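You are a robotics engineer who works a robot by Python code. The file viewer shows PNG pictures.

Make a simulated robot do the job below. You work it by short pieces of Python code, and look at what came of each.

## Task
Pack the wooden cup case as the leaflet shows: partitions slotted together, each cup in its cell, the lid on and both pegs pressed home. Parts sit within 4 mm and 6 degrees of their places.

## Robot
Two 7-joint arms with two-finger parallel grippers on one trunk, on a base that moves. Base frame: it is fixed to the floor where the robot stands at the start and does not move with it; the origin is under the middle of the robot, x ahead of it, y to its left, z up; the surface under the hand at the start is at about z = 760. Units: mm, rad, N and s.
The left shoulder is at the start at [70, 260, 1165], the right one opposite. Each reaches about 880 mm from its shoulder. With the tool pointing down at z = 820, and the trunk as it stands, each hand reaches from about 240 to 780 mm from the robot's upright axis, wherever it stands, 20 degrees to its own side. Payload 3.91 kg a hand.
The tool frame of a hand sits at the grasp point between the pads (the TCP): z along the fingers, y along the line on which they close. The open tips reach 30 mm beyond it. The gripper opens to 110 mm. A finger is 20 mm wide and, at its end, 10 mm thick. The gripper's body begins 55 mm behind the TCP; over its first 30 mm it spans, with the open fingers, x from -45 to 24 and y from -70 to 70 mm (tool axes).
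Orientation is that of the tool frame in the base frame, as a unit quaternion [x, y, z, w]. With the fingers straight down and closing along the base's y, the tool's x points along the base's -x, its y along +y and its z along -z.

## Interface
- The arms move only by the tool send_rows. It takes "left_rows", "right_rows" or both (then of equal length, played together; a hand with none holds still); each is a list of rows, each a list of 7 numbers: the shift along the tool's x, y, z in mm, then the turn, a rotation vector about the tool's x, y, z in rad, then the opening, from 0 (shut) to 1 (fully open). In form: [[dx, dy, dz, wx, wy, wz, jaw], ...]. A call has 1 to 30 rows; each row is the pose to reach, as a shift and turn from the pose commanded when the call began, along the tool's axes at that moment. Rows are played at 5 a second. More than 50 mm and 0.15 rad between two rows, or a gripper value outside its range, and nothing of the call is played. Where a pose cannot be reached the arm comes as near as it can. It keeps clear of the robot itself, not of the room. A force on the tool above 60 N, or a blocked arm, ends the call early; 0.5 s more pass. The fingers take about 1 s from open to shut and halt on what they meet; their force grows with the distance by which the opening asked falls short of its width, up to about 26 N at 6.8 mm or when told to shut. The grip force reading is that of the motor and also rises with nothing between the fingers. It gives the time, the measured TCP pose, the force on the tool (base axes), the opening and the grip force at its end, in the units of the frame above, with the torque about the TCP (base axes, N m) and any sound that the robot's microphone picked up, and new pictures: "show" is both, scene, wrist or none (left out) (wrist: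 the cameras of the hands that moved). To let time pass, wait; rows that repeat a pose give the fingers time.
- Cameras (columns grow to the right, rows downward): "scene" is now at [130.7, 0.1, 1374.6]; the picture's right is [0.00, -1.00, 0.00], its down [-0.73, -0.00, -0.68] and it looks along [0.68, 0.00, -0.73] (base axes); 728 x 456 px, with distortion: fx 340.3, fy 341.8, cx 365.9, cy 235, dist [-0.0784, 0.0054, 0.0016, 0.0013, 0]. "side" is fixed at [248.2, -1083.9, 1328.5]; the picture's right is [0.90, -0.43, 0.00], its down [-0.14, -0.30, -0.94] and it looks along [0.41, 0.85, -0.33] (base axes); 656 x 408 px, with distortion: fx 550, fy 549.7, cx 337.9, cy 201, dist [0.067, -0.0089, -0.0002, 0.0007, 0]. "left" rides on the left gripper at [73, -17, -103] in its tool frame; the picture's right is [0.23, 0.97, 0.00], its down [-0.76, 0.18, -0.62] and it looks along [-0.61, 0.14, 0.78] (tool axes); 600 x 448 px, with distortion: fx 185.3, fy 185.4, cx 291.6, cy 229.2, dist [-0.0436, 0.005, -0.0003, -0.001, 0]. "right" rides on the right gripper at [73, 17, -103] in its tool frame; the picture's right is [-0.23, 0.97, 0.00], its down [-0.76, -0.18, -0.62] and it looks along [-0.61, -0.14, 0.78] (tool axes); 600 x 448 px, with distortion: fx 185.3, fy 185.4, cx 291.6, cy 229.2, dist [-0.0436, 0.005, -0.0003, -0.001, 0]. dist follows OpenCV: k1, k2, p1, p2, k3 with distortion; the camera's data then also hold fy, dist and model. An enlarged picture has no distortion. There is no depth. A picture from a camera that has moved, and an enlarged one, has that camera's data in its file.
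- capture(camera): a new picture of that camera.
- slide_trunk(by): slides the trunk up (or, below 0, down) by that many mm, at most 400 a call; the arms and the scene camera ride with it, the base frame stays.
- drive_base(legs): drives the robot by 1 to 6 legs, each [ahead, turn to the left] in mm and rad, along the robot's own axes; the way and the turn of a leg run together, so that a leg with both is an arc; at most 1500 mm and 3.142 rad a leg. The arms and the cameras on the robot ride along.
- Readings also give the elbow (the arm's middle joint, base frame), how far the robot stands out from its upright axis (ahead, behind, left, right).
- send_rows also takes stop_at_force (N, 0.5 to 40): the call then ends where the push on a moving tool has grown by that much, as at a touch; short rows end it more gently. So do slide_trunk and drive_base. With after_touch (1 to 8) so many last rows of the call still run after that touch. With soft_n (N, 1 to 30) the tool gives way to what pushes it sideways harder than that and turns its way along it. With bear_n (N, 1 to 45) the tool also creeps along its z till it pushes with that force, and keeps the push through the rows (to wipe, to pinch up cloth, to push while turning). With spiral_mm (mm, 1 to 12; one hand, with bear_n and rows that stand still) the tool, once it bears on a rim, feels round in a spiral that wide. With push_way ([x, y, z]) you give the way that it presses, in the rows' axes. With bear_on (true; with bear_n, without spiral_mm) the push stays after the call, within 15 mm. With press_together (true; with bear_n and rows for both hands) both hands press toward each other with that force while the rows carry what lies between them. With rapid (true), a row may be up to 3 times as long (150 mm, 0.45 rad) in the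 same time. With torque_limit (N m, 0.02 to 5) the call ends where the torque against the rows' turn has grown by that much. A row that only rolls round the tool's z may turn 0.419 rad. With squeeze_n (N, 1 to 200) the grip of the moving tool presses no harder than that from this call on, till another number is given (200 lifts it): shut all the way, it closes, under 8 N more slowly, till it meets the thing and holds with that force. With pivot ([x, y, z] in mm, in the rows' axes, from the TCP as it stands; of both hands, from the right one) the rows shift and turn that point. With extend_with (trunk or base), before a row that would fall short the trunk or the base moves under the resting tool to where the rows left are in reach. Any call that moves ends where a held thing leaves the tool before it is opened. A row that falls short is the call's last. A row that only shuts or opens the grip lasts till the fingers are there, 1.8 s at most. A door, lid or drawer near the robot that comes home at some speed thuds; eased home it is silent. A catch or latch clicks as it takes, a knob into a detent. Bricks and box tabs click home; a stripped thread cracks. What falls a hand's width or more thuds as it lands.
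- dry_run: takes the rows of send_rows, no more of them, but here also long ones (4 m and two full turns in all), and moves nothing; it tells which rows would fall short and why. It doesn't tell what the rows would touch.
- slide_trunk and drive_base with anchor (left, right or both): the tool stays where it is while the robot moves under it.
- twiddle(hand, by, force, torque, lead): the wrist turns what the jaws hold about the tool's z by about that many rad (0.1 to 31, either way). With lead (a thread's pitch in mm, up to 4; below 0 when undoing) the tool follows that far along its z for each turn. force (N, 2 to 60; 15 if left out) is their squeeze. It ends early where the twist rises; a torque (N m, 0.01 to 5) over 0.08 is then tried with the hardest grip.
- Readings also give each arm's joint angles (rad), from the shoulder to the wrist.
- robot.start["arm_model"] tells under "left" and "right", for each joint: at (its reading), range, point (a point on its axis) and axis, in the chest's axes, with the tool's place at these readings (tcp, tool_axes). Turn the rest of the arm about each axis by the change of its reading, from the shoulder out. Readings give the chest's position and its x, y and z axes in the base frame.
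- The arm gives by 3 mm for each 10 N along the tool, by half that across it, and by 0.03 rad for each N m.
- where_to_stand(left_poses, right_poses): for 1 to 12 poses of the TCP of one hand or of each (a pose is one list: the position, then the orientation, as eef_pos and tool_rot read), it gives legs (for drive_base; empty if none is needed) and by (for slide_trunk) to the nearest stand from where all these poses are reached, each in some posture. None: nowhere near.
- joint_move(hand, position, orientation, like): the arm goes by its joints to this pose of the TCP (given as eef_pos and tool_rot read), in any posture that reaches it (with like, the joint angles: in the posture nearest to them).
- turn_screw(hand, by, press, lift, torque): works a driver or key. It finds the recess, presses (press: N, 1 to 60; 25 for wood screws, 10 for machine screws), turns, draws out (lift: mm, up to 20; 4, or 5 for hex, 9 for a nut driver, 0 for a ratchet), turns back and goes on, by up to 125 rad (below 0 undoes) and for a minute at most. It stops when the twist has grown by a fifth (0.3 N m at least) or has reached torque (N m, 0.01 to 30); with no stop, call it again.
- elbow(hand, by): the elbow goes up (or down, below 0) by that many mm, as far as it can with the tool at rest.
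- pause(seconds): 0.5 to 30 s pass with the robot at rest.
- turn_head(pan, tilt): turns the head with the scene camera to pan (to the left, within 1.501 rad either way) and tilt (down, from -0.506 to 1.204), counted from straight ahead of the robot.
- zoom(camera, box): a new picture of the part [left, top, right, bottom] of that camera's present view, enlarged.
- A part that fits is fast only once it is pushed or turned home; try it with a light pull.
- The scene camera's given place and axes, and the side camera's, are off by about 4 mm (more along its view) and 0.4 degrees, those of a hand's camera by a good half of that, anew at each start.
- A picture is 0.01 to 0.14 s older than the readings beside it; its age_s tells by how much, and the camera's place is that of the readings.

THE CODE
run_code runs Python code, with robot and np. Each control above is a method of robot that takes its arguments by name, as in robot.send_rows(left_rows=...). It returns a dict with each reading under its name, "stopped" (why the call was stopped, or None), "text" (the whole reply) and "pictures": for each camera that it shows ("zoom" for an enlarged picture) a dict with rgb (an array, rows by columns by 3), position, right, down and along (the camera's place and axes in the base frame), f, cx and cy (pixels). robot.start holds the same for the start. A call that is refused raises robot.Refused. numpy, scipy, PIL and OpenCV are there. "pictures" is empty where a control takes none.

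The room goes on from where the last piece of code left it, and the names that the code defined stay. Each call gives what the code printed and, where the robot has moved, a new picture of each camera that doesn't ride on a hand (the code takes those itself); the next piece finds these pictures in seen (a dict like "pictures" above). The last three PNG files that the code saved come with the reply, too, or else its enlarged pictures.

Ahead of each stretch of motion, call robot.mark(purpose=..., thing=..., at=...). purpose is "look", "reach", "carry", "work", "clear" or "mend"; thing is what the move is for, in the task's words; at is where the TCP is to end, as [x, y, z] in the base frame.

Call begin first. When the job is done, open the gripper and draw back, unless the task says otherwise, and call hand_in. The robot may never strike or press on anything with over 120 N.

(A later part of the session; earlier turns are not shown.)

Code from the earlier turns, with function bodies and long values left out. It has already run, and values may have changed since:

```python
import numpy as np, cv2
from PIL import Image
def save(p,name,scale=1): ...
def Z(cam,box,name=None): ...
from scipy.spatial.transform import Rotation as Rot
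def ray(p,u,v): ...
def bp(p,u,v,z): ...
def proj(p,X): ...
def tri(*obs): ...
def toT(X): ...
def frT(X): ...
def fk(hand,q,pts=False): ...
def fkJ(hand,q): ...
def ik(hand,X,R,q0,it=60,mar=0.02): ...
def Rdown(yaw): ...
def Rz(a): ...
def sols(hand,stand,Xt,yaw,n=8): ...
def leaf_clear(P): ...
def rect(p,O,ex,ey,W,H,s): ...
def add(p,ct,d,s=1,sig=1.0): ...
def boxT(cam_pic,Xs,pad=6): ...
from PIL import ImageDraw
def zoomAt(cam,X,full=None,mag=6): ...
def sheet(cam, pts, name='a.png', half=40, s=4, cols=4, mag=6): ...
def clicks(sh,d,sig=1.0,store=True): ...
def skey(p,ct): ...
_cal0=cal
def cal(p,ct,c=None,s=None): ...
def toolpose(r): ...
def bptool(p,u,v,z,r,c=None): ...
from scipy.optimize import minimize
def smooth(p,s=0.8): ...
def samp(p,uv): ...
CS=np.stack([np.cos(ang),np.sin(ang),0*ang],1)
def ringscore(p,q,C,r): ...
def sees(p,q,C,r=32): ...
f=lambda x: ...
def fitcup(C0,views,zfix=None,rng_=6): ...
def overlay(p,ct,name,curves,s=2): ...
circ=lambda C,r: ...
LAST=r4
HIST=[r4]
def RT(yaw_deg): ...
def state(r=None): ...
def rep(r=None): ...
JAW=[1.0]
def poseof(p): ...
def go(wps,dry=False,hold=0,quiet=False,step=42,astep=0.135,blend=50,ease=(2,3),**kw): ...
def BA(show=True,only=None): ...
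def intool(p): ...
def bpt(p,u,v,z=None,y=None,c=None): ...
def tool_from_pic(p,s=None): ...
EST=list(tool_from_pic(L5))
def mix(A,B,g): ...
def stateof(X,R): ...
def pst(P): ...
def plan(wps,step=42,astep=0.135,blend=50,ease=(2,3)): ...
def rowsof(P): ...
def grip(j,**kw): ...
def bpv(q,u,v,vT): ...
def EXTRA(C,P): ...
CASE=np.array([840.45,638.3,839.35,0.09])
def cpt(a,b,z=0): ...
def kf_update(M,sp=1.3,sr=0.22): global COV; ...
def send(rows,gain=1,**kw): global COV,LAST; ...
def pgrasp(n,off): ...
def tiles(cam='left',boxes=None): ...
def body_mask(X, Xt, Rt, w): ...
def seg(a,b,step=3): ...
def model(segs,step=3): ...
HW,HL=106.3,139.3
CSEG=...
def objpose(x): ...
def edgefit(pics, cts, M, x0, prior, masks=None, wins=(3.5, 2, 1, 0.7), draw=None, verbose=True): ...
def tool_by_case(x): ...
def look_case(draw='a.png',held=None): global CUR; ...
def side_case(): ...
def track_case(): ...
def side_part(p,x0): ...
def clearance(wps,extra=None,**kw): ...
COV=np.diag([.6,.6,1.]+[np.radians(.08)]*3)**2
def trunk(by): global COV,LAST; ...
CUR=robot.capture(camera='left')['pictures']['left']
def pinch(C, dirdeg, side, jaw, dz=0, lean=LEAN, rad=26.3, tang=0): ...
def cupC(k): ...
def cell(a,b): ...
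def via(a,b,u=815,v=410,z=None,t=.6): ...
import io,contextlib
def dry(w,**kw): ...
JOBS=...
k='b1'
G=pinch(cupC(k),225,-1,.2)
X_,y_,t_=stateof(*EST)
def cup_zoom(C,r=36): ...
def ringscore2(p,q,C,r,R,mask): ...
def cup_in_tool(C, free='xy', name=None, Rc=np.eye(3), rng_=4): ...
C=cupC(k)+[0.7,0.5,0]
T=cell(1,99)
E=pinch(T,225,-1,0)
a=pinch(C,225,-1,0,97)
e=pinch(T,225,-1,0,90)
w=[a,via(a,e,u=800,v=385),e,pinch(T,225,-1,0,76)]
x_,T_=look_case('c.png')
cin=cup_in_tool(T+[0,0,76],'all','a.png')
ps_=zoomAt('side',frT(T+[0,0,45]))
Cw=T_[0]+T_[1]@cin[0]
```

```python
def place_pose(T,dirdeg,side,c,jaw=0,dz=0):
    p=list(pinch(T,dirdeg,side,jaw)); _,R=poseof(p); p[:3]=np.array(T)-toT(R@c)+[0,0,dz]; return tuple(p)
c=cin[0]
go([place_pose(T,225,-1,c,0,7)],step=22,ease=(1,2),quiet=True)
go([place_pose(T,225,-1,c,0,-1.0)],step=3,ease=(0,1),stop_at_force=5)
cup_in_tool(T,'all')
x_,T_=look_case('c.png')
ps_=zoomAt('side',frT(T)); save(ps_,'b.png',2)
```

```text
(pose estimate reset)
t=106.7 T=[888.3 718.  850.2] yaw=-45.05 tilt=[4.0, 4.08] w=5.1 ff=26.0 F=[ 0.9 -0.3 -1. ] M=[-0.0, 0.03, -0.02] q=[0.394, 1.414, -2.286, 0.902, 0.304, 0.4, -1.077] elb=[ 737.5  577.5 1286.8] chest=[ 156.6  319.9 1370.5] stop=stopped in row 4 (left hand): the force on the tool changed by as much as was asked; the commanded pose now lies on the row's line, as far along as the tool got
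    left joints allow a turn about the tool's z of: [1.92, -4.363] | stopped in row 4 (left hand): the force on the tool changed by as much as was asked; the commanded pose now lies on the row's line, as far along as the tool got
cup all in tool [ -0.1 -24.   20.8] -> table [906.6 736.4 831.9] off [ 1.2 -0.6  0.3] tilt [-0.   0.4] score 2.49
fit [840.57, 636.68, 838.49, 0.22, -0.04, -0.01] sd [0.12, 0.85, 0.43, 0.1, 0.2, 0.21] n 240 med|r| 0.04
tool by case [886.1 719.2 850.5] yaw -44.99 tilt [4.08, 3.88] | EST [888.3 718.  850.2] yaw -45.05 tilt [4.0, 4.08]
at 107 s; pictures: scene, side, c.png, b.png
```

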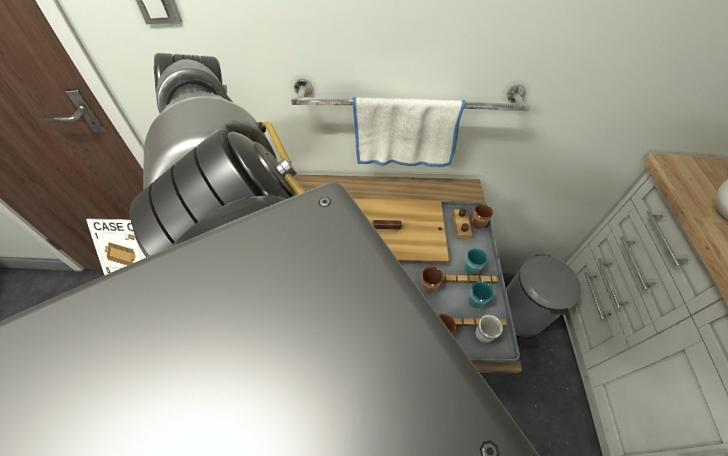

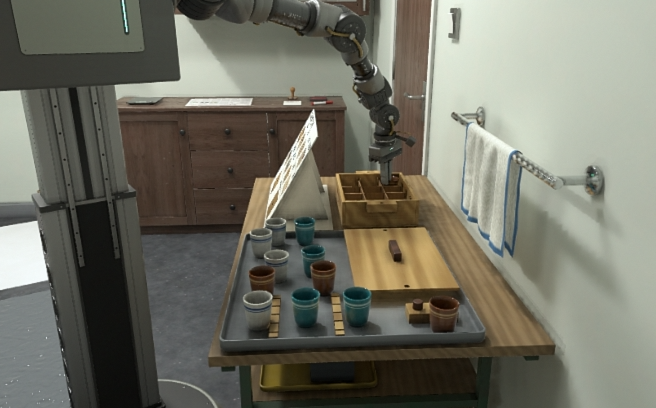

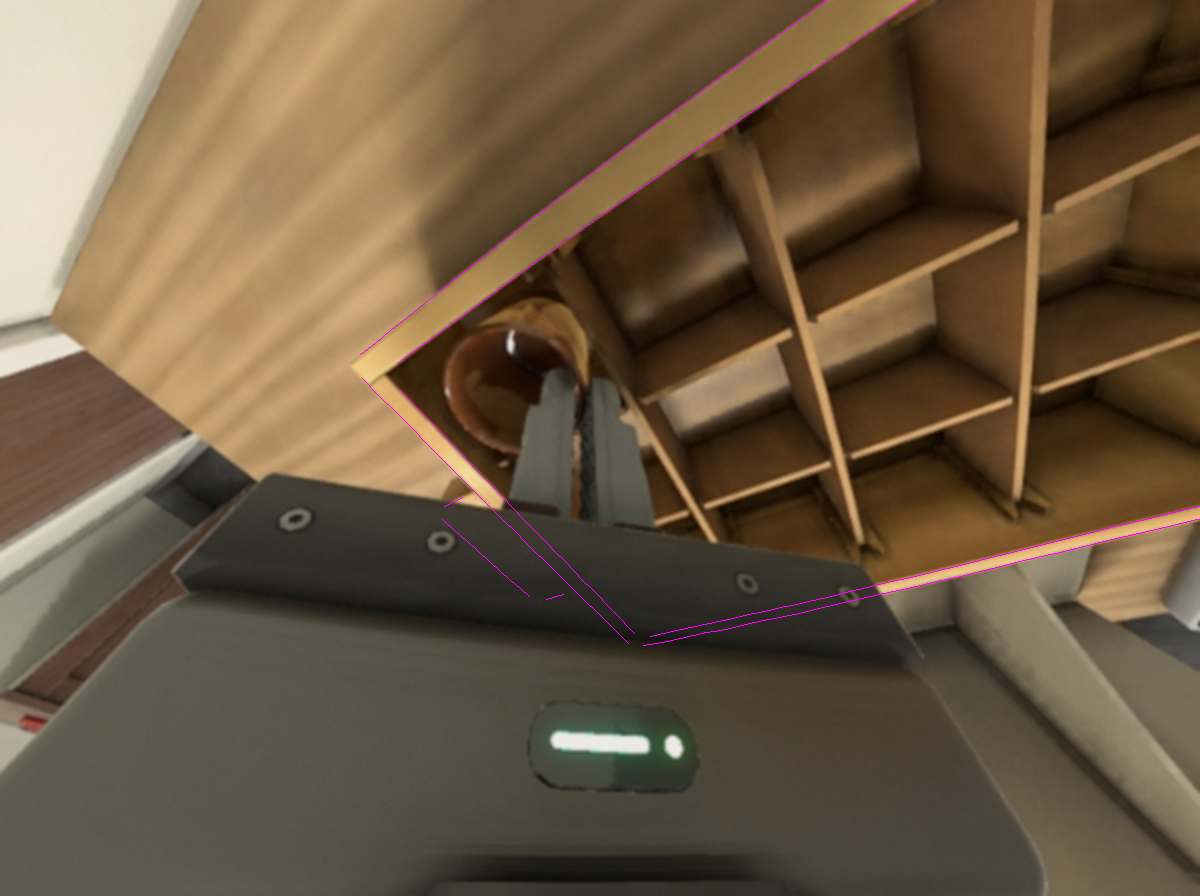

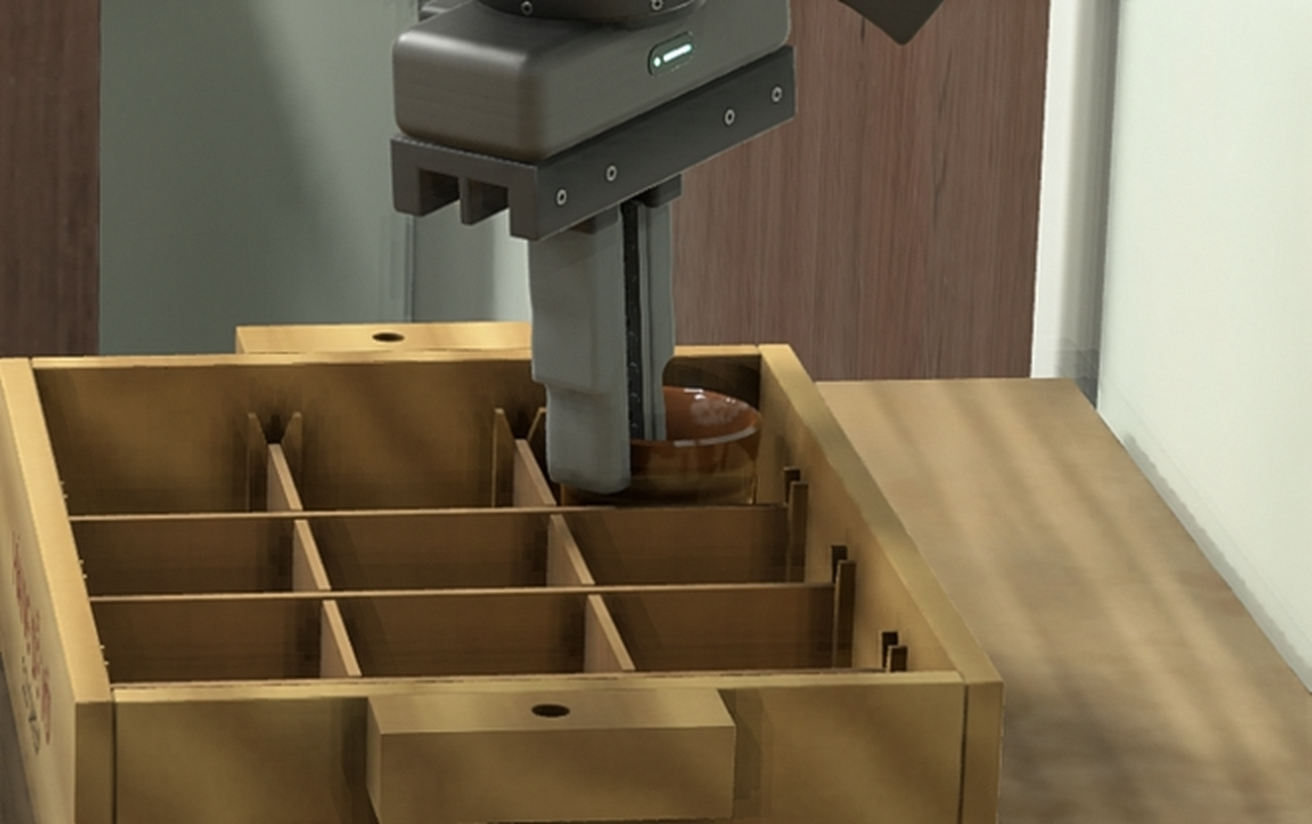

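```python
def plan(wps,step=42,astep=0.135,blend=50,ease=(2,3)):
    X,y,t=stateof(*EST); w0=wps[0][3]; y=y+360*np.round((w0-y)/360)
    W=[np.r_[X,y,JAW[0],t]]+[np.r_[w,np.zeros(7-len(w))].astype(float) for w in wps]
    P=[W[0]]
    for i in range(1,len(W)-1):
        a,b,c=W[i-1],W[i],W[i+1]; la,lc=np.linalg.norm((b-a)[:3])+1e-6,np.linalg.norm((c-b)[:3])+1e-6
        bl=blend[i-1] if hasattr(blend,'__len__') else blend
        p0=b+(a-b)*min(.5,bl/la); p2=b+(c-b)*min(.5,bl/lc)
        P+=[(1-s)**2*p0+2*s*(1-s)*b+s*s*p2 for s in np.linspace(0,1,15)]
    P.append(W[-1]); P=np.array(P)
    P=np.vstack([np.linspace(a,b,max(1,int(np.linalg.norm((b-a)[:3])/3)),endpoint=False) for a,b in zip(P[:-1],P[1:])]+[P[-1:]])
    d=np.diff(P,axis=0); dl=np.linalg.norm(d[:,:3],axis=1); L=np.cumsum(dl)-dl/2; st=np.full(len(d),float(step))
    if ease=='soft':
        st=np.minimum(st,np.minimum(np.sqrt(2*7*(L+3)),np.sqrt(2*3.2*(dl.sum()-L+2)))); ease=(0,0)
    c=np.maximum.reduce([dl/st,np.radians(np.linalg.norm(d[:,[3,5,6]],axis=1))/astep,np.abs(d[:,4])/0.25,np.full(len(d),1e-6)]); s=np.r_[0,np.cumsum(c)]
    n=1
    while True:
        k=np.arange(n)+1; v=np.minimum(1,np.minimum(k/(ease[0]+1),(n+1-k)/(ease[1]+1)))
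        if v.sum()>=s[-1]: break
        n+=1
    ss=np.cumsum(v)/v.sum()*s[-1]
    return np.stack([np.interp(ss,s,P[:,j]) for j in range(7)],1)
def send(rows,gain=1,**kw):
    global LAST,COV
    LAST=robot.send_rows(left_rows=rows,**kw); HIST.append(LAST); JAW[0]=rows[-1][6]
    M=list(toolpose(LAST)); X0,R0=EST; e=np.array(rows[-1][:6]); onl=bool(LAST['stopped']) and "on the row's line" in LAST['stopped']
    if onl:
        A=np.vstack([np.zeros(6),np.array(rows)[:,:6]]); A=np.vstack([np.linspace(a,b,30) for a,b in zip(A[:-1],A[1:])]); e=A[np.linalg.norm(X0+A[:,:3]@R0.T-M[0],axis=1).argmin()]
    d=R0@e[:3]; EST[:]=[X0+d,R0@Rot.from_rotvec(e[3:6]).as_matrix()]
    F=np.eye(6); F[:3,3:]=-np.array([[0,-d[2],d[1]],[d[2],0,-d[0]],[-d[1],d[0],0]]); COV=F@COV@F.T+np.diag([.15]*3+[1e-4]*3)**2
    if onl: COV[2,2]+=1.0
    elif LAST['stopped'] or np.linalg.norm(EST[0]-M[0])>9 or 'bear_n' in kw or 'soft_n' in kw:
        EST[:]=M; COV=np.diag([1.3]*3+[np.radians(.2)]*3)**2; print('   (pose estimate reset)')
    elif np.linalg.norm(LAST['left_force'])<2.5 and np.linalg.norm(d)>1: kf_update(M,1.6,0.25)
    return LAST
def rep(r=None):
    r=r or LAST; X,y,t=state(r)
    print(f"t={r['clock']} T={X} yaw={y:.1f} w={r['left_gripper_width']} ff={r['left_finger_force']} F={toT(r['left_force'])} q={np.round(r['left_joint angles'],1).tolist()} elb={toT(r['left_elbow']).round().tolist()} cz={r['chest position'][2]} stop={(r['stopped'] or '')[:60]}")
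    ex=[l for l in r['text'].split('\n') if not any(l.startswith(k) for k in ('clock','left_','right_','trunk travel','robot x','stands out','chest','head pan','left joints allow','stopped in'))]
    if ex: print('   ',' | '.join(ex))
e0=place_pose(T,225,-1,c,0,-1.0); EST[:]=poseof((e0[0],e0[1],850.0)+e0[3:]); COV=np.diag([.7,.7,1.]+[np.radians(.08)]*3)**2
def cell(a,b): c=cpt(66*a,b); return np.array([c[0],c[1],832.0])
NAME={'b':'brown cup','w':'white cup','t':'teal cup'}; DONE={}
def quiet(f,*a,**k):
    with contextlib.redirect_stdout(io.StringIO()): return f(*a,**k)
def pick(k,dk,side,vias=None):
    C=cupC(k); G=pinch(C,dk,side,.2); robot.mark(purpose='reach',thing=NAME[k[0]],at=frT(G[:3]).tolist())
    X_,y_,t_=stateof(*EST); up=(X_[0],X_[1],912,y_,JAW[0],*t_); h=pinch(C,dk,side,.2,58)
    w=[up]+([via(up,h,u=805,v=390,z=915,t=.4)] if vias is None else [via(up,h,u=v_[0],v=v_[1],z=915,t=v_[2]) for v_ in vias])+[h,G]; bl=[28]+[90]*(len(w)-3)+[22]
    assert clearance(w,blend=bl)>20; assert dry(w,blend=bl)=='ok'
    r=go(w,blend=bl,ease='soft'); assert not r['stopped']
    c,R,W,s=cup_in_tool(C,'xyz'); assert np.linalg.norm(W-C)<5 and s>1.5
    r=grip(0); assert 3<r['left_gripper_width']<8
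    return C
def carry(k,C,a,b,dp,side,dk,vias=None):
    T=cell(a,b); c=cup_in_tool(C,'xyz')[0]; E=place_pose(T,dp,side,c); robot.mark(purpose='carry',thing=NAME[k[0]],at=frT(E[:3]).tolist())
    X_,y_,t_=stateof(*EST); up=(X_[0],X_[1],X_[2]+98,y_,0,*t_); h=place_pose(T,dp,side,c,0,94)
    w=[up]+([via(up,h,u=805,v=390)] if vias is None else [via(up,h,u=v_[0],v=v_[1],t=v_[2]) for v_ in vias])+[h,place_pose(T,dp,side,c,0,9)]; bl=[22]+[90]*(len(w)-3)+[16]
    assert clearance(w,blend=bl)>20; assert dry(w,blend=bl)=='ok'
    r=go(w,blend=bl,ease='soft'); assert not r['stopped'] and r['left_gripper_width']>3
    return T
def setdown(k,T,dp,side,name='a.png'):
    x_,T_=quiet(look_case,None); d=toT(T_[0]-EST[0]); print('tool by case - EST',d); 
    if np.linalg.norm(d)<5: kf_update(T_,1.0,0.2)
    c,R,W,s=cup_in_tool(T+[0,0,9],'xyz'); assert np.linalg.norm((W-T)[:2])<4 and s>1.5
    go([place_pose(T,dp,side,c,0,-0.3)],step=3.5,ease=(0,1),stop_at_force=5)
    assert abs(stateof(*EST)[0][2]-place_pose(T,dp,side,c)[2])<2.5
    robot.mark(purpose='clear',thing=NAME[k[0]],at=(EST[0]+[0,0,60]).tolist())
    quiet(grip,0.13)
    x_,T_=quiet(look_case,name); c,R,W,s=quiet(cup_in_tool,T,'all'); Wc=toT(T_[0]+T_[1]@c); DONE[k]=Wc-T
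    print('==>',k,'off its place',Wc-T,'tilt',np.degrees(toT(T_[1]@R[:,2])[:2]),'score',round(s,2))
def cycle(job,name='a.png',v1=None,v2=None):
    k,a,b,dp,side,dk=job; C=pick(k,dk,side,v1); T=carry(k,C,a,b,dp,side,dk,v2); setdown(k,T,dp,side,name)
robot.mark(purpose='clear',thing='brown cup',at=(EST[0]+[0,0,60]).tolist())
grip(0.13); cup_in_tool(cell(1,99),'all')
cycle(JOBS[1])
```

```text
t=107.5 T=[888.2 717.8 850.1] yaw=-45.0 w=14.4 ff=0.1 F=[-0.1 -0.3  0.5] q=[0.4, 1.4, -2.3, 0.9, 0.3, 0.4, -1.1] elb=[736.0, 579.0, 1285.0] cz=1370.5 stop=
cup all in tool [  0.2 -23.4  19.9] -> table [905.2 735.7 832.6] off [-0.2 -1.3  0.6] tilt [-0.1  0.9] score 2.5
clear: leaflet 66 towel 61
t=113.1 T=[548.4 172.6 846.2] yaw=-45.1 w=21.9 ff=0.0 F=[-1.  -0.4  0.1] q=[1.1, 0.6, -2.0, 2.0, -1.1, -0.6, 0.0] elb=[722.0, 232.0, 1218.0] cz=1369.2 stop=
cup xyz in tool [  1.1 -25.1  22.4] -> table [568.6 190.4 826.5] off [ 1.2  0.2 -0.5] tilt [0. 0.] score 2.75
t=113.6 T=[548.7 172.7 846.2] yaw=-44.9 w=4.5 ff=25.6 F=[0.  0.5 0.6] q=[1.1, 0.6, -2.0, 2.0, -1.1, -0.6, 0.0] elb=[727.0, 237.0, 1221.0] cz=1369.2 stop=
cup xyz in tool [ -0.3 -23.5  22.7] -> table [566.5 190.2 826. ] off [-0.9  0.  -1. ] tilt [0. 0.] score 2.57
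clear: leaflet 79 towel 45
t=119.3 T=[887.9 653.1 859. ] yaw=-45.1 w=4.4 ff=26.0 F=[ 0.5  0.2 -1.2] q=[1.0, 1.5, -2.6, 1.2, -0.1, 0.3, -1.3] elb=[744.0, 572.0, 1325.0] cz=1369.7 stop=
tool by case - EST [-0.9  3.3 -0.3]
cup xyz in tool [ -0.2 -23.7  22.7] -> table [905.6 672.2 840.3] off [ 0.   1.1 -0.7] tilt [0. 0.] score 2.7
t=120.3 T=[887.4 651.4 853.8] yaw=-44.9 w=4.4 ff=26.0 F=[ 0.6 -0.7 -1.4] q=[0.9, 1.5, -2.5, 1.1, -0.0, 0.3, -1.3] elb=[747.0, 570.0, 1320.0] cz=1369.2 stop=
==> w3 off its place [-1.3 -2.2  0.5] tilt [-0.8  0. ] score 2.56
at 121 s; pictures: scene, side, a.png
```

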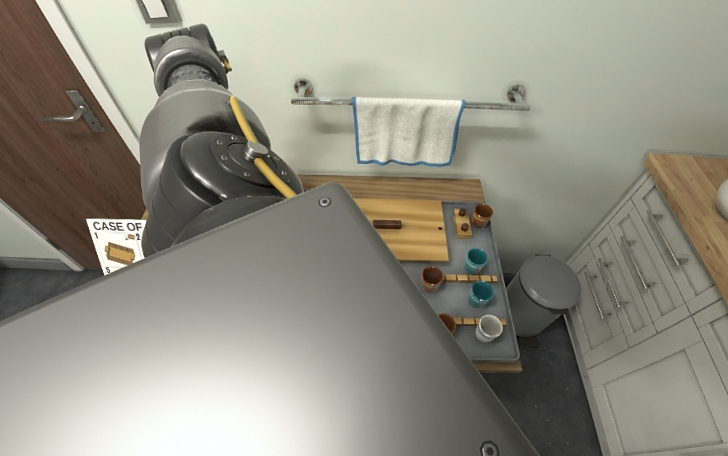

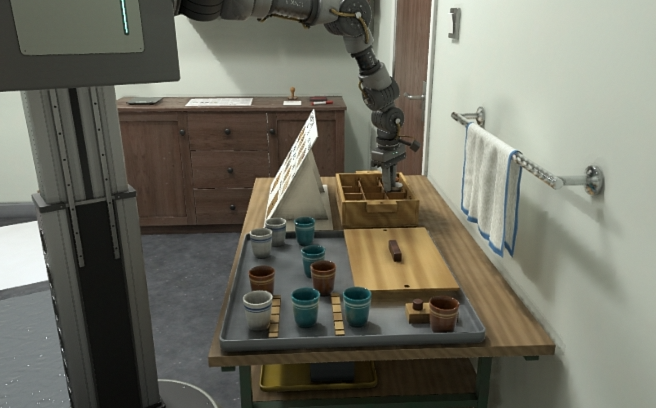

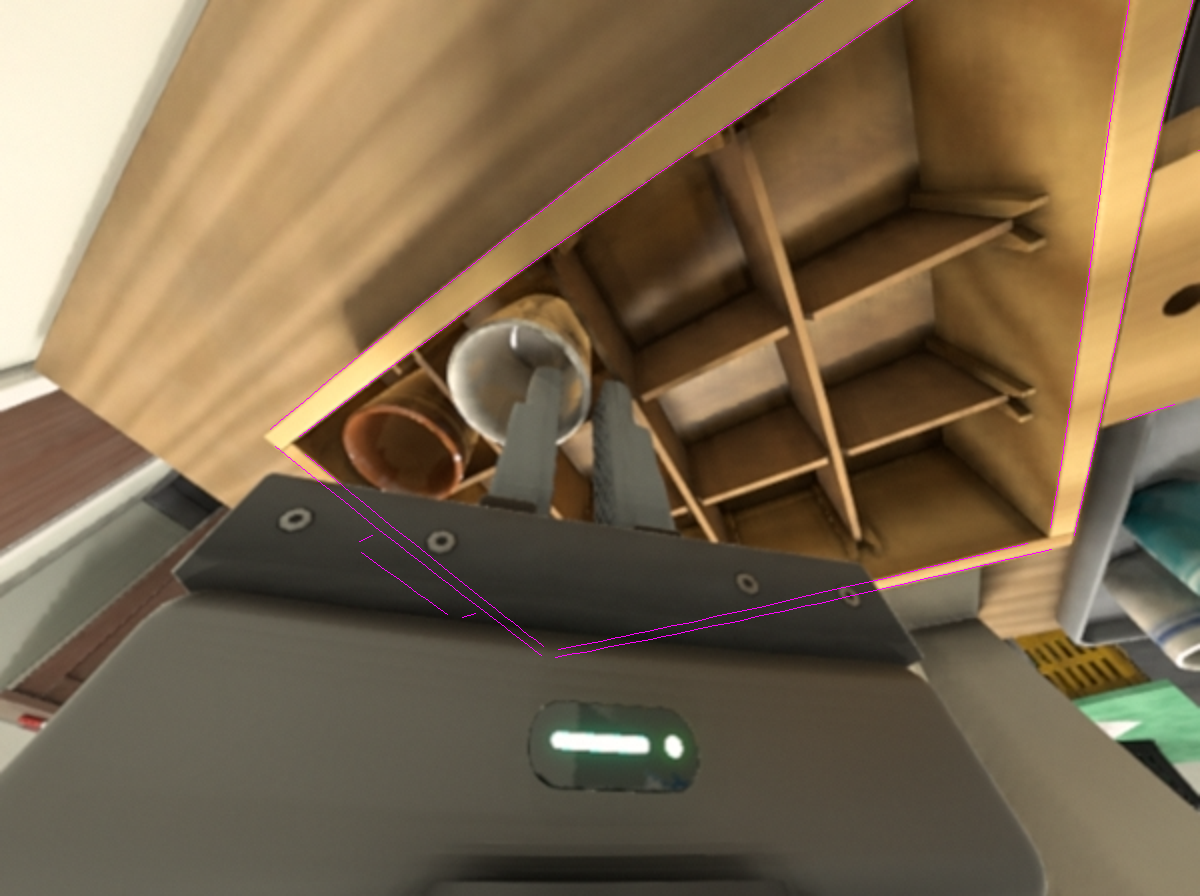

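```python
PZ=-22.1
GSEG=[((a+s*2,b-26,PZ),(a+s*2,b+26,PZ)) for a in(-33,33) for s in(1,-1) for b in(-99,-33,33,99)]+[((-90,b+s*2,PZ),(90,b+s*2,PZ)) for b in(-66,0,66) for s in(1,-1)]
CM2=model(CSEG+GSEG); INCASE=[cell(1,99),cell(1,33)]
def cup_mask(X,cam,cups):
    ok=np.ones(len(X),bool); d=cam-X
    for Cc in cups:
        Cw=frT(Cc)
        for h in np.linspace(0,62,10):
            z=Cw[2]-h; t=(z-X[:,2])/d[:,2]; P=X+d*t[:,None]
            ok&=~((t>0)&(np.linalg.norm(P[:,:2]-Cw[:2],axis=1)<30.5-0.1*h))
    O,R=objpose(np.r_[CASE,0,0]); t=(O[2]-X[:,2])/d[:,2]; P=(X+d*t[:,None]-O)@R
    ok&=~((X[:,2]<O[2]-10)&((np.abs(P[:,0])>HW-11)|(np.abs(P[:,1])>HL-11)))
    return ok
def look_case(draw='a.png',held=None):
    global CUR
    CUR=robot.capture(camera='left')['pictures']['left']; ts=tiles(); Xc,Rc=tool_from_pic(CUR); w=LAST['left_gripper_width']; cups=INCASE+([] if held is None else [held])
    # start from where the filtered tool pose puts the case
    O0,R0=objpose(np.r_[CASE,0,0]); D=Rc@EST[1].T; O=Xc+D@(O0-EST[0]); x0=np.r_[CASE,0,0]; x0[:3]=(toT(O)+CASE[:3])/2
    x=edgefit(ts,['left']*len(ts),CM2,x0,[3,3,2,.5,.25,.25],masks=lambda X,q,c:body_mask(X,Xc,Rc,w)&cup_mask(X,q['position'],cups),wins=(3,1.6,1,0.7))
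    O,R=objpose(x)
    if draw: overlay(CUR,'left',draw,[O+seg(a,b,8)[0]@R.T for a,b in CSEG+GSEG])
    T_=tool_by_case(x); print('tool by case',pst(T_),'| EST',pst(EST)); return x,T_
x_,T_=look_case('a.png')
for Tc in INCASE:
    c,R,W,s=cup_in_tool(Tc,'xyz'); print('   off',toT(T_[0]+T_[1]@c)-Tc)
```

```text
fit [839.83, 637.98, 839.2, 0.34, -0.1, -0.06] sd [0.06, 0.11, 0.25, 0.04, 0.14, 0.09] n 757 med|r| 0.08
tool by case [886.1 651.1 852.5] yaw -45.07 tilt [3.99, 4.28] | EST [887.4 652.5 852.2] yaw -45.00 tilt [4.08, 4.1]
cup xyz in tool [-47.5 -70.3  29.3] -> table [905.4 737.7 830.1] off [-0.   0.6 -1.9] tilt [0. 0.] score 2.83
   off [-1.3 -0.8 -1.3]
cup xyz in tool [  0.5 -22.9  23.7] -> table [905.7 670.  830.9] off [ 0.  -1.1 -1.1] tilt [0. 0.] score 2.55
   off [-1.4 -2.5 -0.7]
at 121 s; pictures: a.png
```

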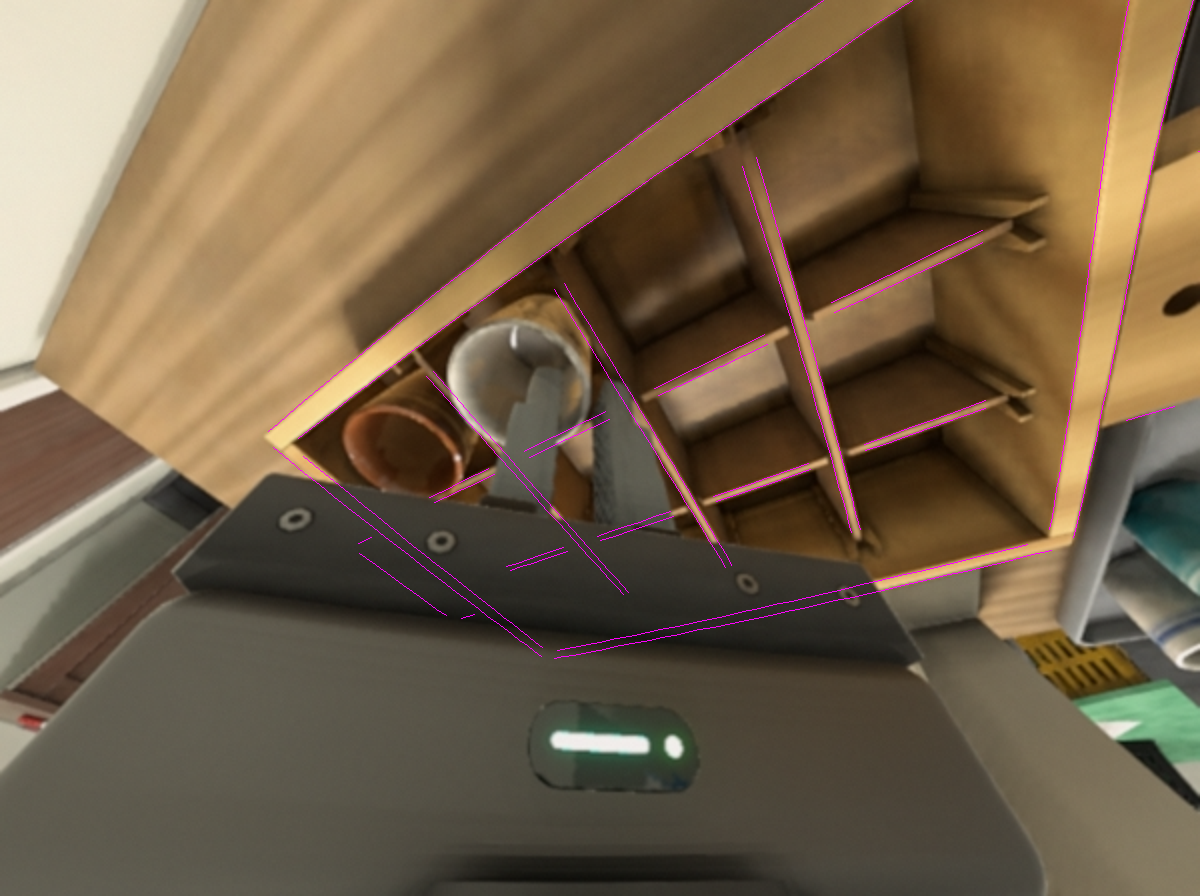

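```python
GSEG=[((a+s*1.5,b-26,PZ),(a+s*1.5,b+26,PZ)) for a in(-33,33) for s in(1,-1) for b in(-99,-33,33,99)]+[((-90,b+s*1.5,PZ),(90,b+s*1.5,PZ)) for b in(-66,0,66) for s in(1,-1)]
CM2=model(CSEG+GSEG)
x_,T_=look_case(None)
for Tc in INCASE:
    for fr in ('xyz',):
        c,R,W,s=cup_in_tool(Tc,fr,'b.png'); print('   off',toT(T_[0]+T_[1]@c)-Tc)
ps_=track_case()
q_=cal(ps_,'side'); overlay(ps_,'side','a.png',[circ(frT(Tc+[-.2,-.3,-.5]),27.1) for Tc in INCASE])
```

```text
fit [839.74, 637.53, 839.24, 0.23, 0.1, 0.07] sd [0.07, 0.09, 0.21, 0.04, 0.12, 0.09] n 873 med|r| 0.11
tool by case [886.1 651.7 852.5] yaw -44.95 tilt [4.12, 4.09] | EST [887.4 652.5 852.2] yaw -45.00 tilt [4.08, 4.1]
cup xyz in tool [-47.9 -70.5  29.8] -> table [905.3 738.1 829.7] off [-0.1  1.1 -2.3] tilt [0. 0.] score 2.82
   off [-1.4  0.3 -2. ]
cup xyz in tool [  0.5 -22.9  23.7] -> table [905.7 670.  830.9] off [ 0.  -1.1 -1.1] tilt [0. 0.] score 2.53
   off [-1.3 -1.9 -0.8]
CASE [839.75, 637.83, 839.41, 0.21]
at 121 s; pictures: b.png, a.png
```

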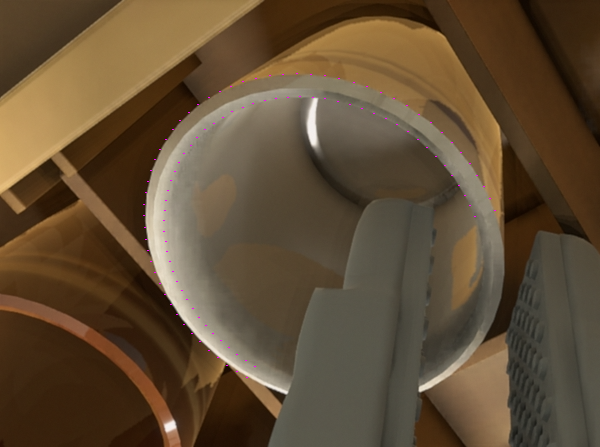

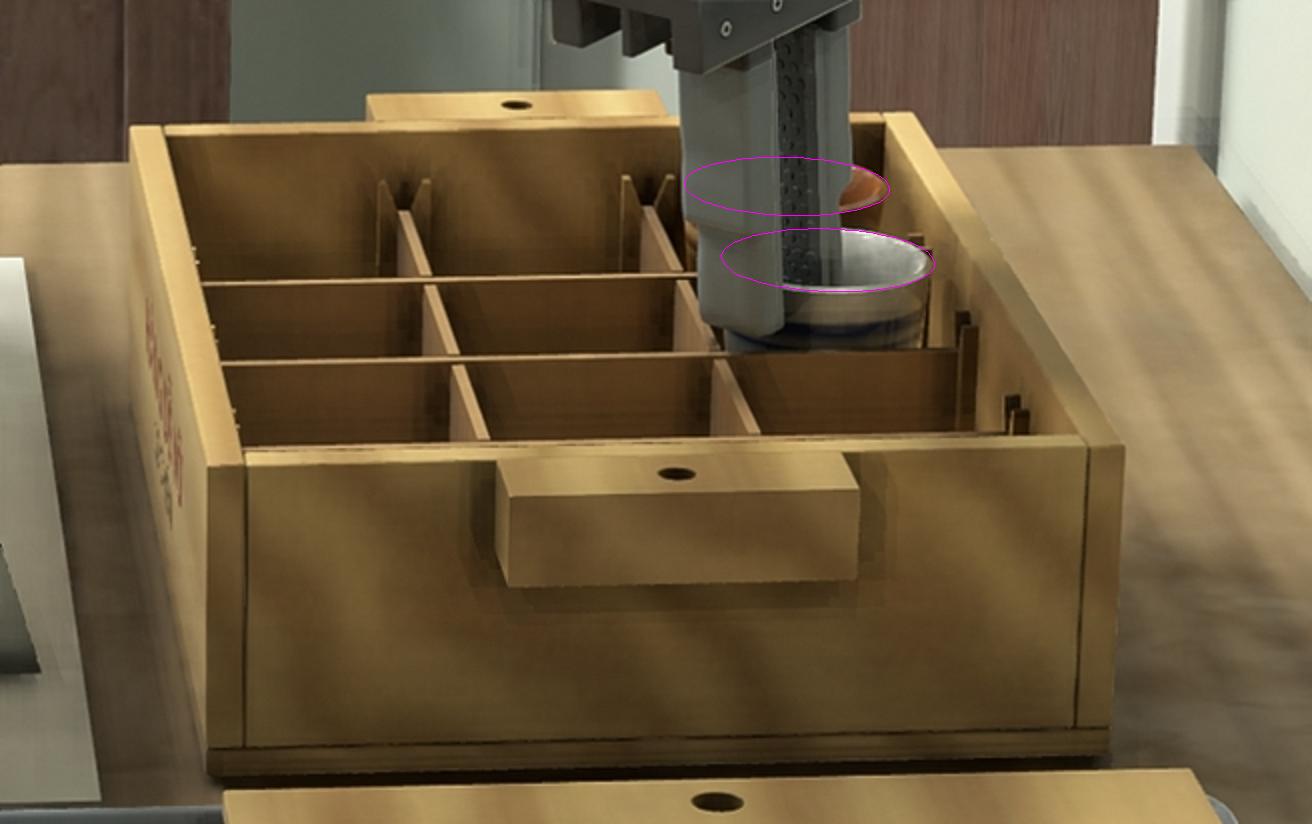

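```python
def cell(a,b): c=cpt(66*a,b); return np.array([c[0],c[1],831.6])
def setdown(k,T,dp,side,name='a.png'):
    x_,T_=quiet(look_case,None,T+[0,0,9]); d=toT(T_[0]-EST[0]); print('tool by case - EST',d); 
    assert np.linalg.norm(d)<6
    kf_update(T_,1.1,0.2)
    c,R,W,s=cup_in_tool(T+[0,0,9],'xyz'); assert np.linalg.norm((W-T)[:2])<4 and s>1.5
    Ta=T-0.8*np.array([np.cos(np.radians(dp)),np.sin(np.radians(dp)),0])
    go([place_pose(Ta,dp,side,c,0,-0.6)],step=3.5,ease=(0,1),stop_at_force=5)
    assert abs(stateof(*EST)[0][2]-place_pose(T,dp,side,c)[2])<2.5
    x_,T_=quiet(look_case,None,T); c,R,W,s=quiet(cup_in_tool,T,'xyz'); Wc=toT(T_[0]+T_[1]@c); print('before release',Wc-Ta)
    assert np.linalg.norm((Wc-Ta)[:2])<2.6 and (Wc-T)[2]<2.2
    release(k,T,name)
def release(k,T,name='a.png'):
    robot.mark(purpose='clear',thing=NAME[k[0]],at=(EST[0]+[0,0,60]).tolist())
    quiet(grip,0.13); INCASE.append(T)
    x_,T_=quiet(look_case,name); c,R,W,s=quiet(cup_in_tool,T,'all'); Wc=toT(T_[0]+T_[1]@c); DONE[k]=Wc-T
    print('==>',k,'off its place',Wc-T,'tilt',np.degrees(toT(T_[1]@R[:,2])[:2]),'score',round(s,2))
cycle(JOBS[2],v1=[(805,390,.3)],v2=[(805,390,.6)])
```

```text
clear: leaflet 79 towel 43
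t=127.1 T=[521.9  18.9 846.7] yaw=45.0 w=21.5 ff=0.1 F=[0.9 0.5 0.8] q=[1.2, 0.3, -1.9, 1.6, -1.1, -0.5, 1.5] elb=[672.0, 170.0, 1212.0] cz=1369.9 stop=
cup xyz in tool [ 1.2 24.2 21.7] -> table [541.6   1.7 827.1] off [0.7 0.8 0.1] tilt [0. 0.] score 2.49
t=127.6 T=[522.5  18.9 847.2] yaw=45.1 w=4.7 ff=26.7 F=[0.2 0.3 1.7] q=[1.2, 0.3, -1.9, 1.6, -1.1, -0.5, 1.5] elb=[672.0, 170.0, 1212.0] cz=1369.9 stop=
cup xyz in tool [-0.4 23.3 23. ] -> table [540.    1.1 825.7] off [-0.9  0.2 -1.2] tilt [0. 0.] score 2.39
clear: leaflet 63 towel 62
t=133.8 T=[888.7 621.2 861.4] yaw=44.9 w=4.5 ff=26.1 F=[ 0.2 -0.2  0. ] q=[0.9, 1.5, -2.5, 1.2, 0.1, 0.3, 0.3] elb=[744.0, 578.0, 1328.0] cz=1370.2 stop=
tool by case - EST [-0.3 -1.5 -0.1]
cup xyz in tool [-0.8 24.2 24.2] -> table [906.4 603.5 839.6] off [ 0.5 -1.5 -1. ] tilt [-0.  0.] score 2.68
t=134.9 T=[888.1 623.8 853.1] yaw=44.8 w=4.5 ff=26.0 F=[ 0.   0.4 -0.7] q=[0.9, 1.5, -2.5, 1.1, 0.2, 0.3, 0.4] elb=[747.0, 568.0, 1317.0] cz=1370.2 stop=
before release [-0.7  0.1  0.2]
==> w4 off its place [-0.8  0.7 -0.9] tilt [0.2 1.1] score 2.68
at 135 s; pictures: scene, side, a.png
```

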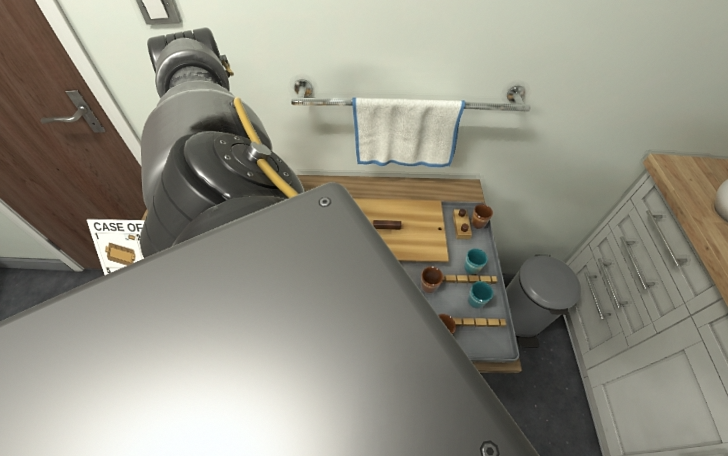

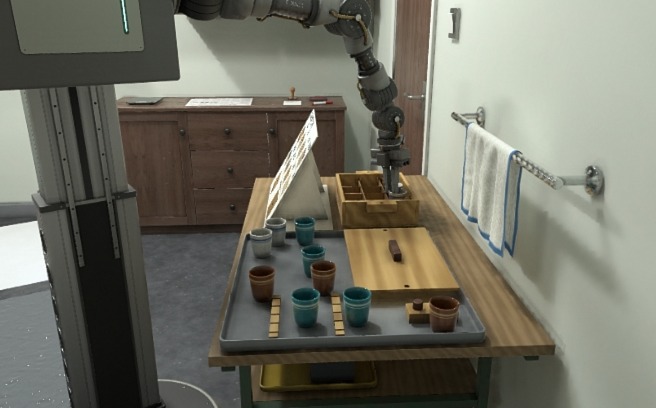

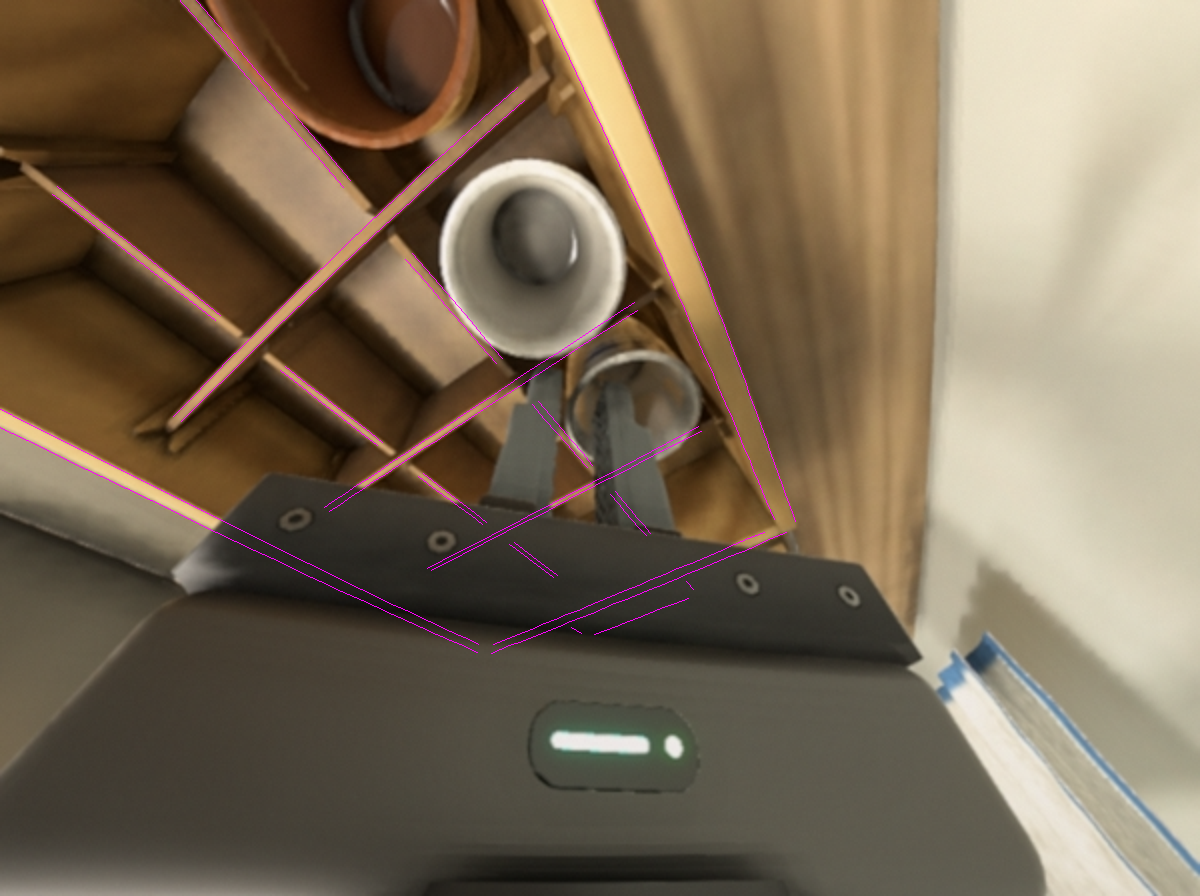

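```python
x_,T_=look_case(None)
c,R,W,s=cup_in_tool(cell(1,33),'xyz'); print('   w3 off',toT(T_[0]+T_[1]@c)-cell(1,33))
cycle(JOBS[3],v1=[(850,330,.5)],v2=[(850,300,.5)])
```

```text
fit [840.81, 639.29, 838.41, 0.23, 0.1, 0.01] sd [0.1, 0.09, 0.15, 0.05, 0.14, 0.17] n 572 med|r| 0.07
tool by case [888.  623.6 852.2] yaw 44.96 tilt [4.08, -4.09] | EST [888.2 623.8 852.7] yaw 44.99 tilt [4.09, -4.1]
cup xyz in tool [ 43.5 -22.8  19.1] -> table [904.3 669.2 831.4] off [-1.3 -1.8 -0.2] tilt [-0.  0.] score 2.48
   w3 off [-1.6 -2.1 -0.6]
clear: leaflet 98 towel 55
t=141.2 T=[860.4 -22.1 847.1] yaw=44.8 w=21.3 ff=0.0 F=[-0.7  0.7 -0.6] q=[1.2, 0.2, -2.5, 0.2, -0.6, 0.7, 0.9] elb=[651.0, 153.0, 1198.0] cz=1369.9 stop=
cup xyz in tool [ 2.1 24.9 22.4] -> table [883.5 -39.1 826.7] off [ 1.4  0.9 -0.3] tilt [-0.  0.] score 2.54
t=142.2 T=[860.5 -22.2 847.1] yaw=44.8 w=4.6 ff=26.0 F=[0.1 0.6 1. ] q=[1.2, 0.2, -2.5, 0.2, -0.6, 0.7, 0.9] elb=[647.0, 153.0, 1198.0] cz=1369.9 stop=
cup xyz in tool [-0.5 23.4 23.2] -> table [880.6 -39.9 825.7] off [-1.5  0.1 -1.2] tilt [-0.  0.] score 2.36
clear: leaflet 109 towel 50
t=147.7 T=[888.9 559.4 861.8] yaw=44.9 w=4.5 ff=26.0 F=[ 0.9  0.1 -1.1] q=[1.2, 1.5, -2.5, 1.3, -0.2, 0.2, 0.2] elb=[747.0, 575.0, 1335.0] cz=1367.5 stop=
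tool by case - EST [-0.9  0.1  0.9]
cup xyz in tool [-0.7 23.7 23.6] -> table [906.2 538.9 840.4] off [ 0.  -0.2 -0.2] tilt [-0.  0.] score 2.63
t=149.0 T=[888.2 556.8 851.8] yaw=44.9 w=4.5 ff=26.0 F=[-0.4 -0.3 -1.3] q=[1.1, 1.5, -2.5, 1.3, -0.1, 0.2, 0.2] elb=[753.0, 569.0, 1327.0] cz=1366.4 stop=
before release [-0.1 -1.  -0.1]
==> b4 off its place [ 0.1 -0.4  0.2] tilt [ 0.1 -0.5] score 2.8
at 150 s; pictures: scene, side, a.png
```

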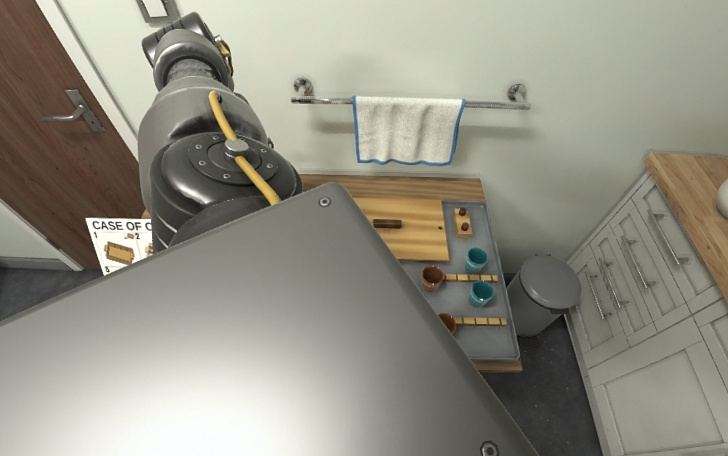

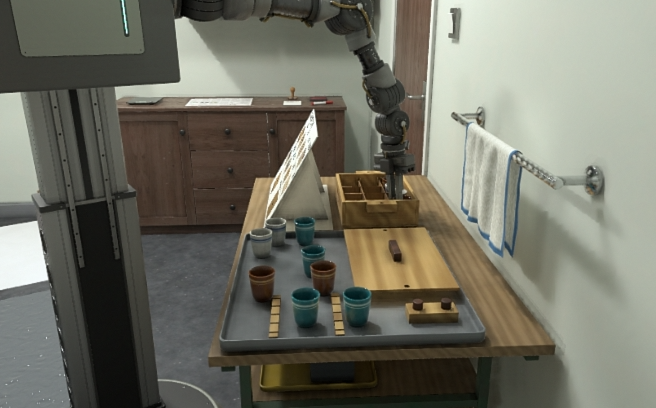

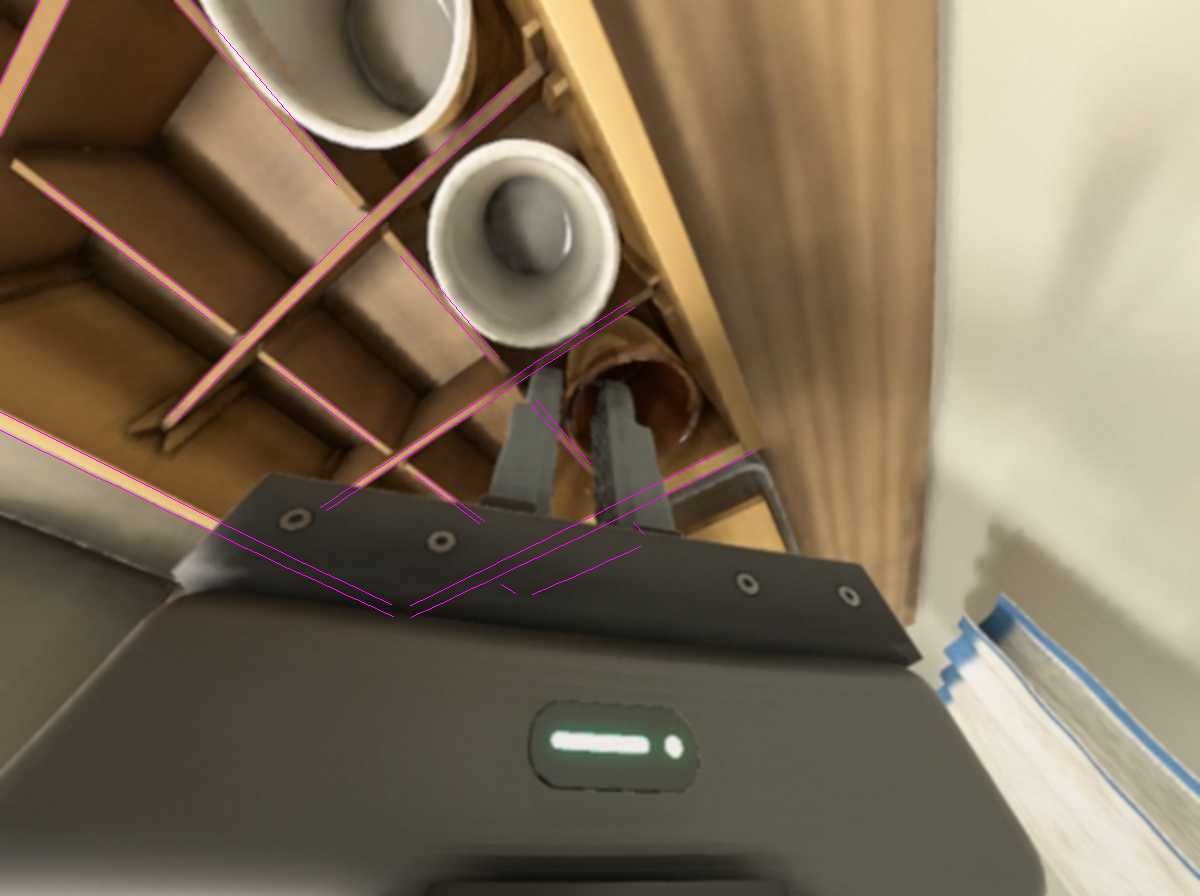

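```python
cycle(('t4',0,-99,135,1,135),v1=[(810,330,.5)],v2=[(790,330,.5)])
cycle(('b2',0,-33,135,1,135),name='b.png',v1=[(800,390,.5)],v2=[(795,390,.5)])
```

```text
clear: leaflet 81 towel 49
t=154.7 T=[710.4  20.9 847.7] yaw=45.1 w=21.7 ff=0.0 F=[-0.4  0.6  0. ] q=[1.2, 0.6, -1.8, 1.3, -1.0, -0.3, 0.9] elb=[731.0, 236.0, 1236.0] cz=1368.3 stop=
cup xyz in tool [ 0.8 22.2 22.1] -> table [726.5   5.4 826.7] off [-0.6  1.8 -0.2] tilt [-0.  0.] score 2.72
t=155.5 T=[709.6  20.4 847.7] yaw=45.1 w=5.0 ff=25.8 F=[-0.6 -0.4  0.9] q=[1.2, 0.6, -1.8, 1.3, -1.0, -0.3, 0.9] elb=[731.0, 236.0, 1236.0] cz=1368.3 stop=
cup xyz in tool [-0.3 24.1 23.8] -> table [727.2   3.2 825.3] off [ 0.1 -0.4 -1.7] tilt [-0.  0.] score 2.59
clear: leaflet 50 towel 116
t=161.0 T=[822.5 557.1 861.4] yaw=45.1 w=4.9 ff=26.4 F=[ 1.   0.1 -1.8] q=[1.0, 1.6, -2.3, 1.6, -0.2, 0.0, 0.2] elb=[733.0, 601.0, 1350.0] cz=1367.8 stop=
tool by case - EST [ 0.6 -0.7 -0.8]
cup xyz in tool [-0.5 23.8 23.6] -> table [840.  538.7 840.6] off [-0.2 -0.1  0. ] tilt [0. 0.] score 2.7
t=162.1 T=[823.6 556.2 851.7] yaw=45.1 w=4.9 ff=25.7 F=[-0.2  0.1 -1.1] q=[1.0, 1.6, -2.4, 1.5, -0.1, 0.0, 0.2] elb=[739.0, 594.0, 1341.0] cz=1367.8 stop=
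before release [-0.1 -1.4 -0.7]
==> t4 off its place [ 0.3 -0.5 -0. ] tilt [1.  0.3] score 2.81
clear: leaflet 40 towel 115
   (pose estimate reset)
t=167.5 T=[632.1 115.2 855.4] yaw=45.0 w=22.1 ff=0.3 F=[-3.5 -1.5 20.3] q=[1.1, 0.8, -1.8, 1.8, -1.0, -0.6, 1.2] elb=[751.0, 297.0, 1227.0] cz=1367.3 stop=
cup xyz in tool [ 7.6 21.1 28.4] -> table [654.5 103.4 829.5] off [2.  3.7 2.6] tilt [0. 0.] score 0.75
Traceback (most recent call last):
  File "code59", line 3, in <module>
    cycle(('b2',0,-33,135,1,135),name='b.png',v1=[(800,390,.5)],v2=[(795,390,.5)])
    ~~~~~^^^^^^^^^^^^^^^^^^^^^^^^^^^^^^^^^^^^^^^^^^^^^^^^^^^^^^^^^^^^^^^^^^^^^^^^^
  File "code54", line 74, in cycle
    k,a,b,dp,side,dk=job; C=pick(k,dk,side,v1); T=carry(k,C,a,b,dp,side,dk,v2); setdown(k,T,dp,side,name)
                            ~~~~^^^^^^^^^^^^^^
  File "code54", line 53, in pick
    c,R,W,s=cup_in_tool(C,'xyz'); assert np.linalg.norm(W-C)<5 and s>1.5
                                         ^^^^^^^^^^^^^^^^^^^^^^^^^^^^^^^
AssertionError
at 167 s; pictures: scene, side, a.png
```

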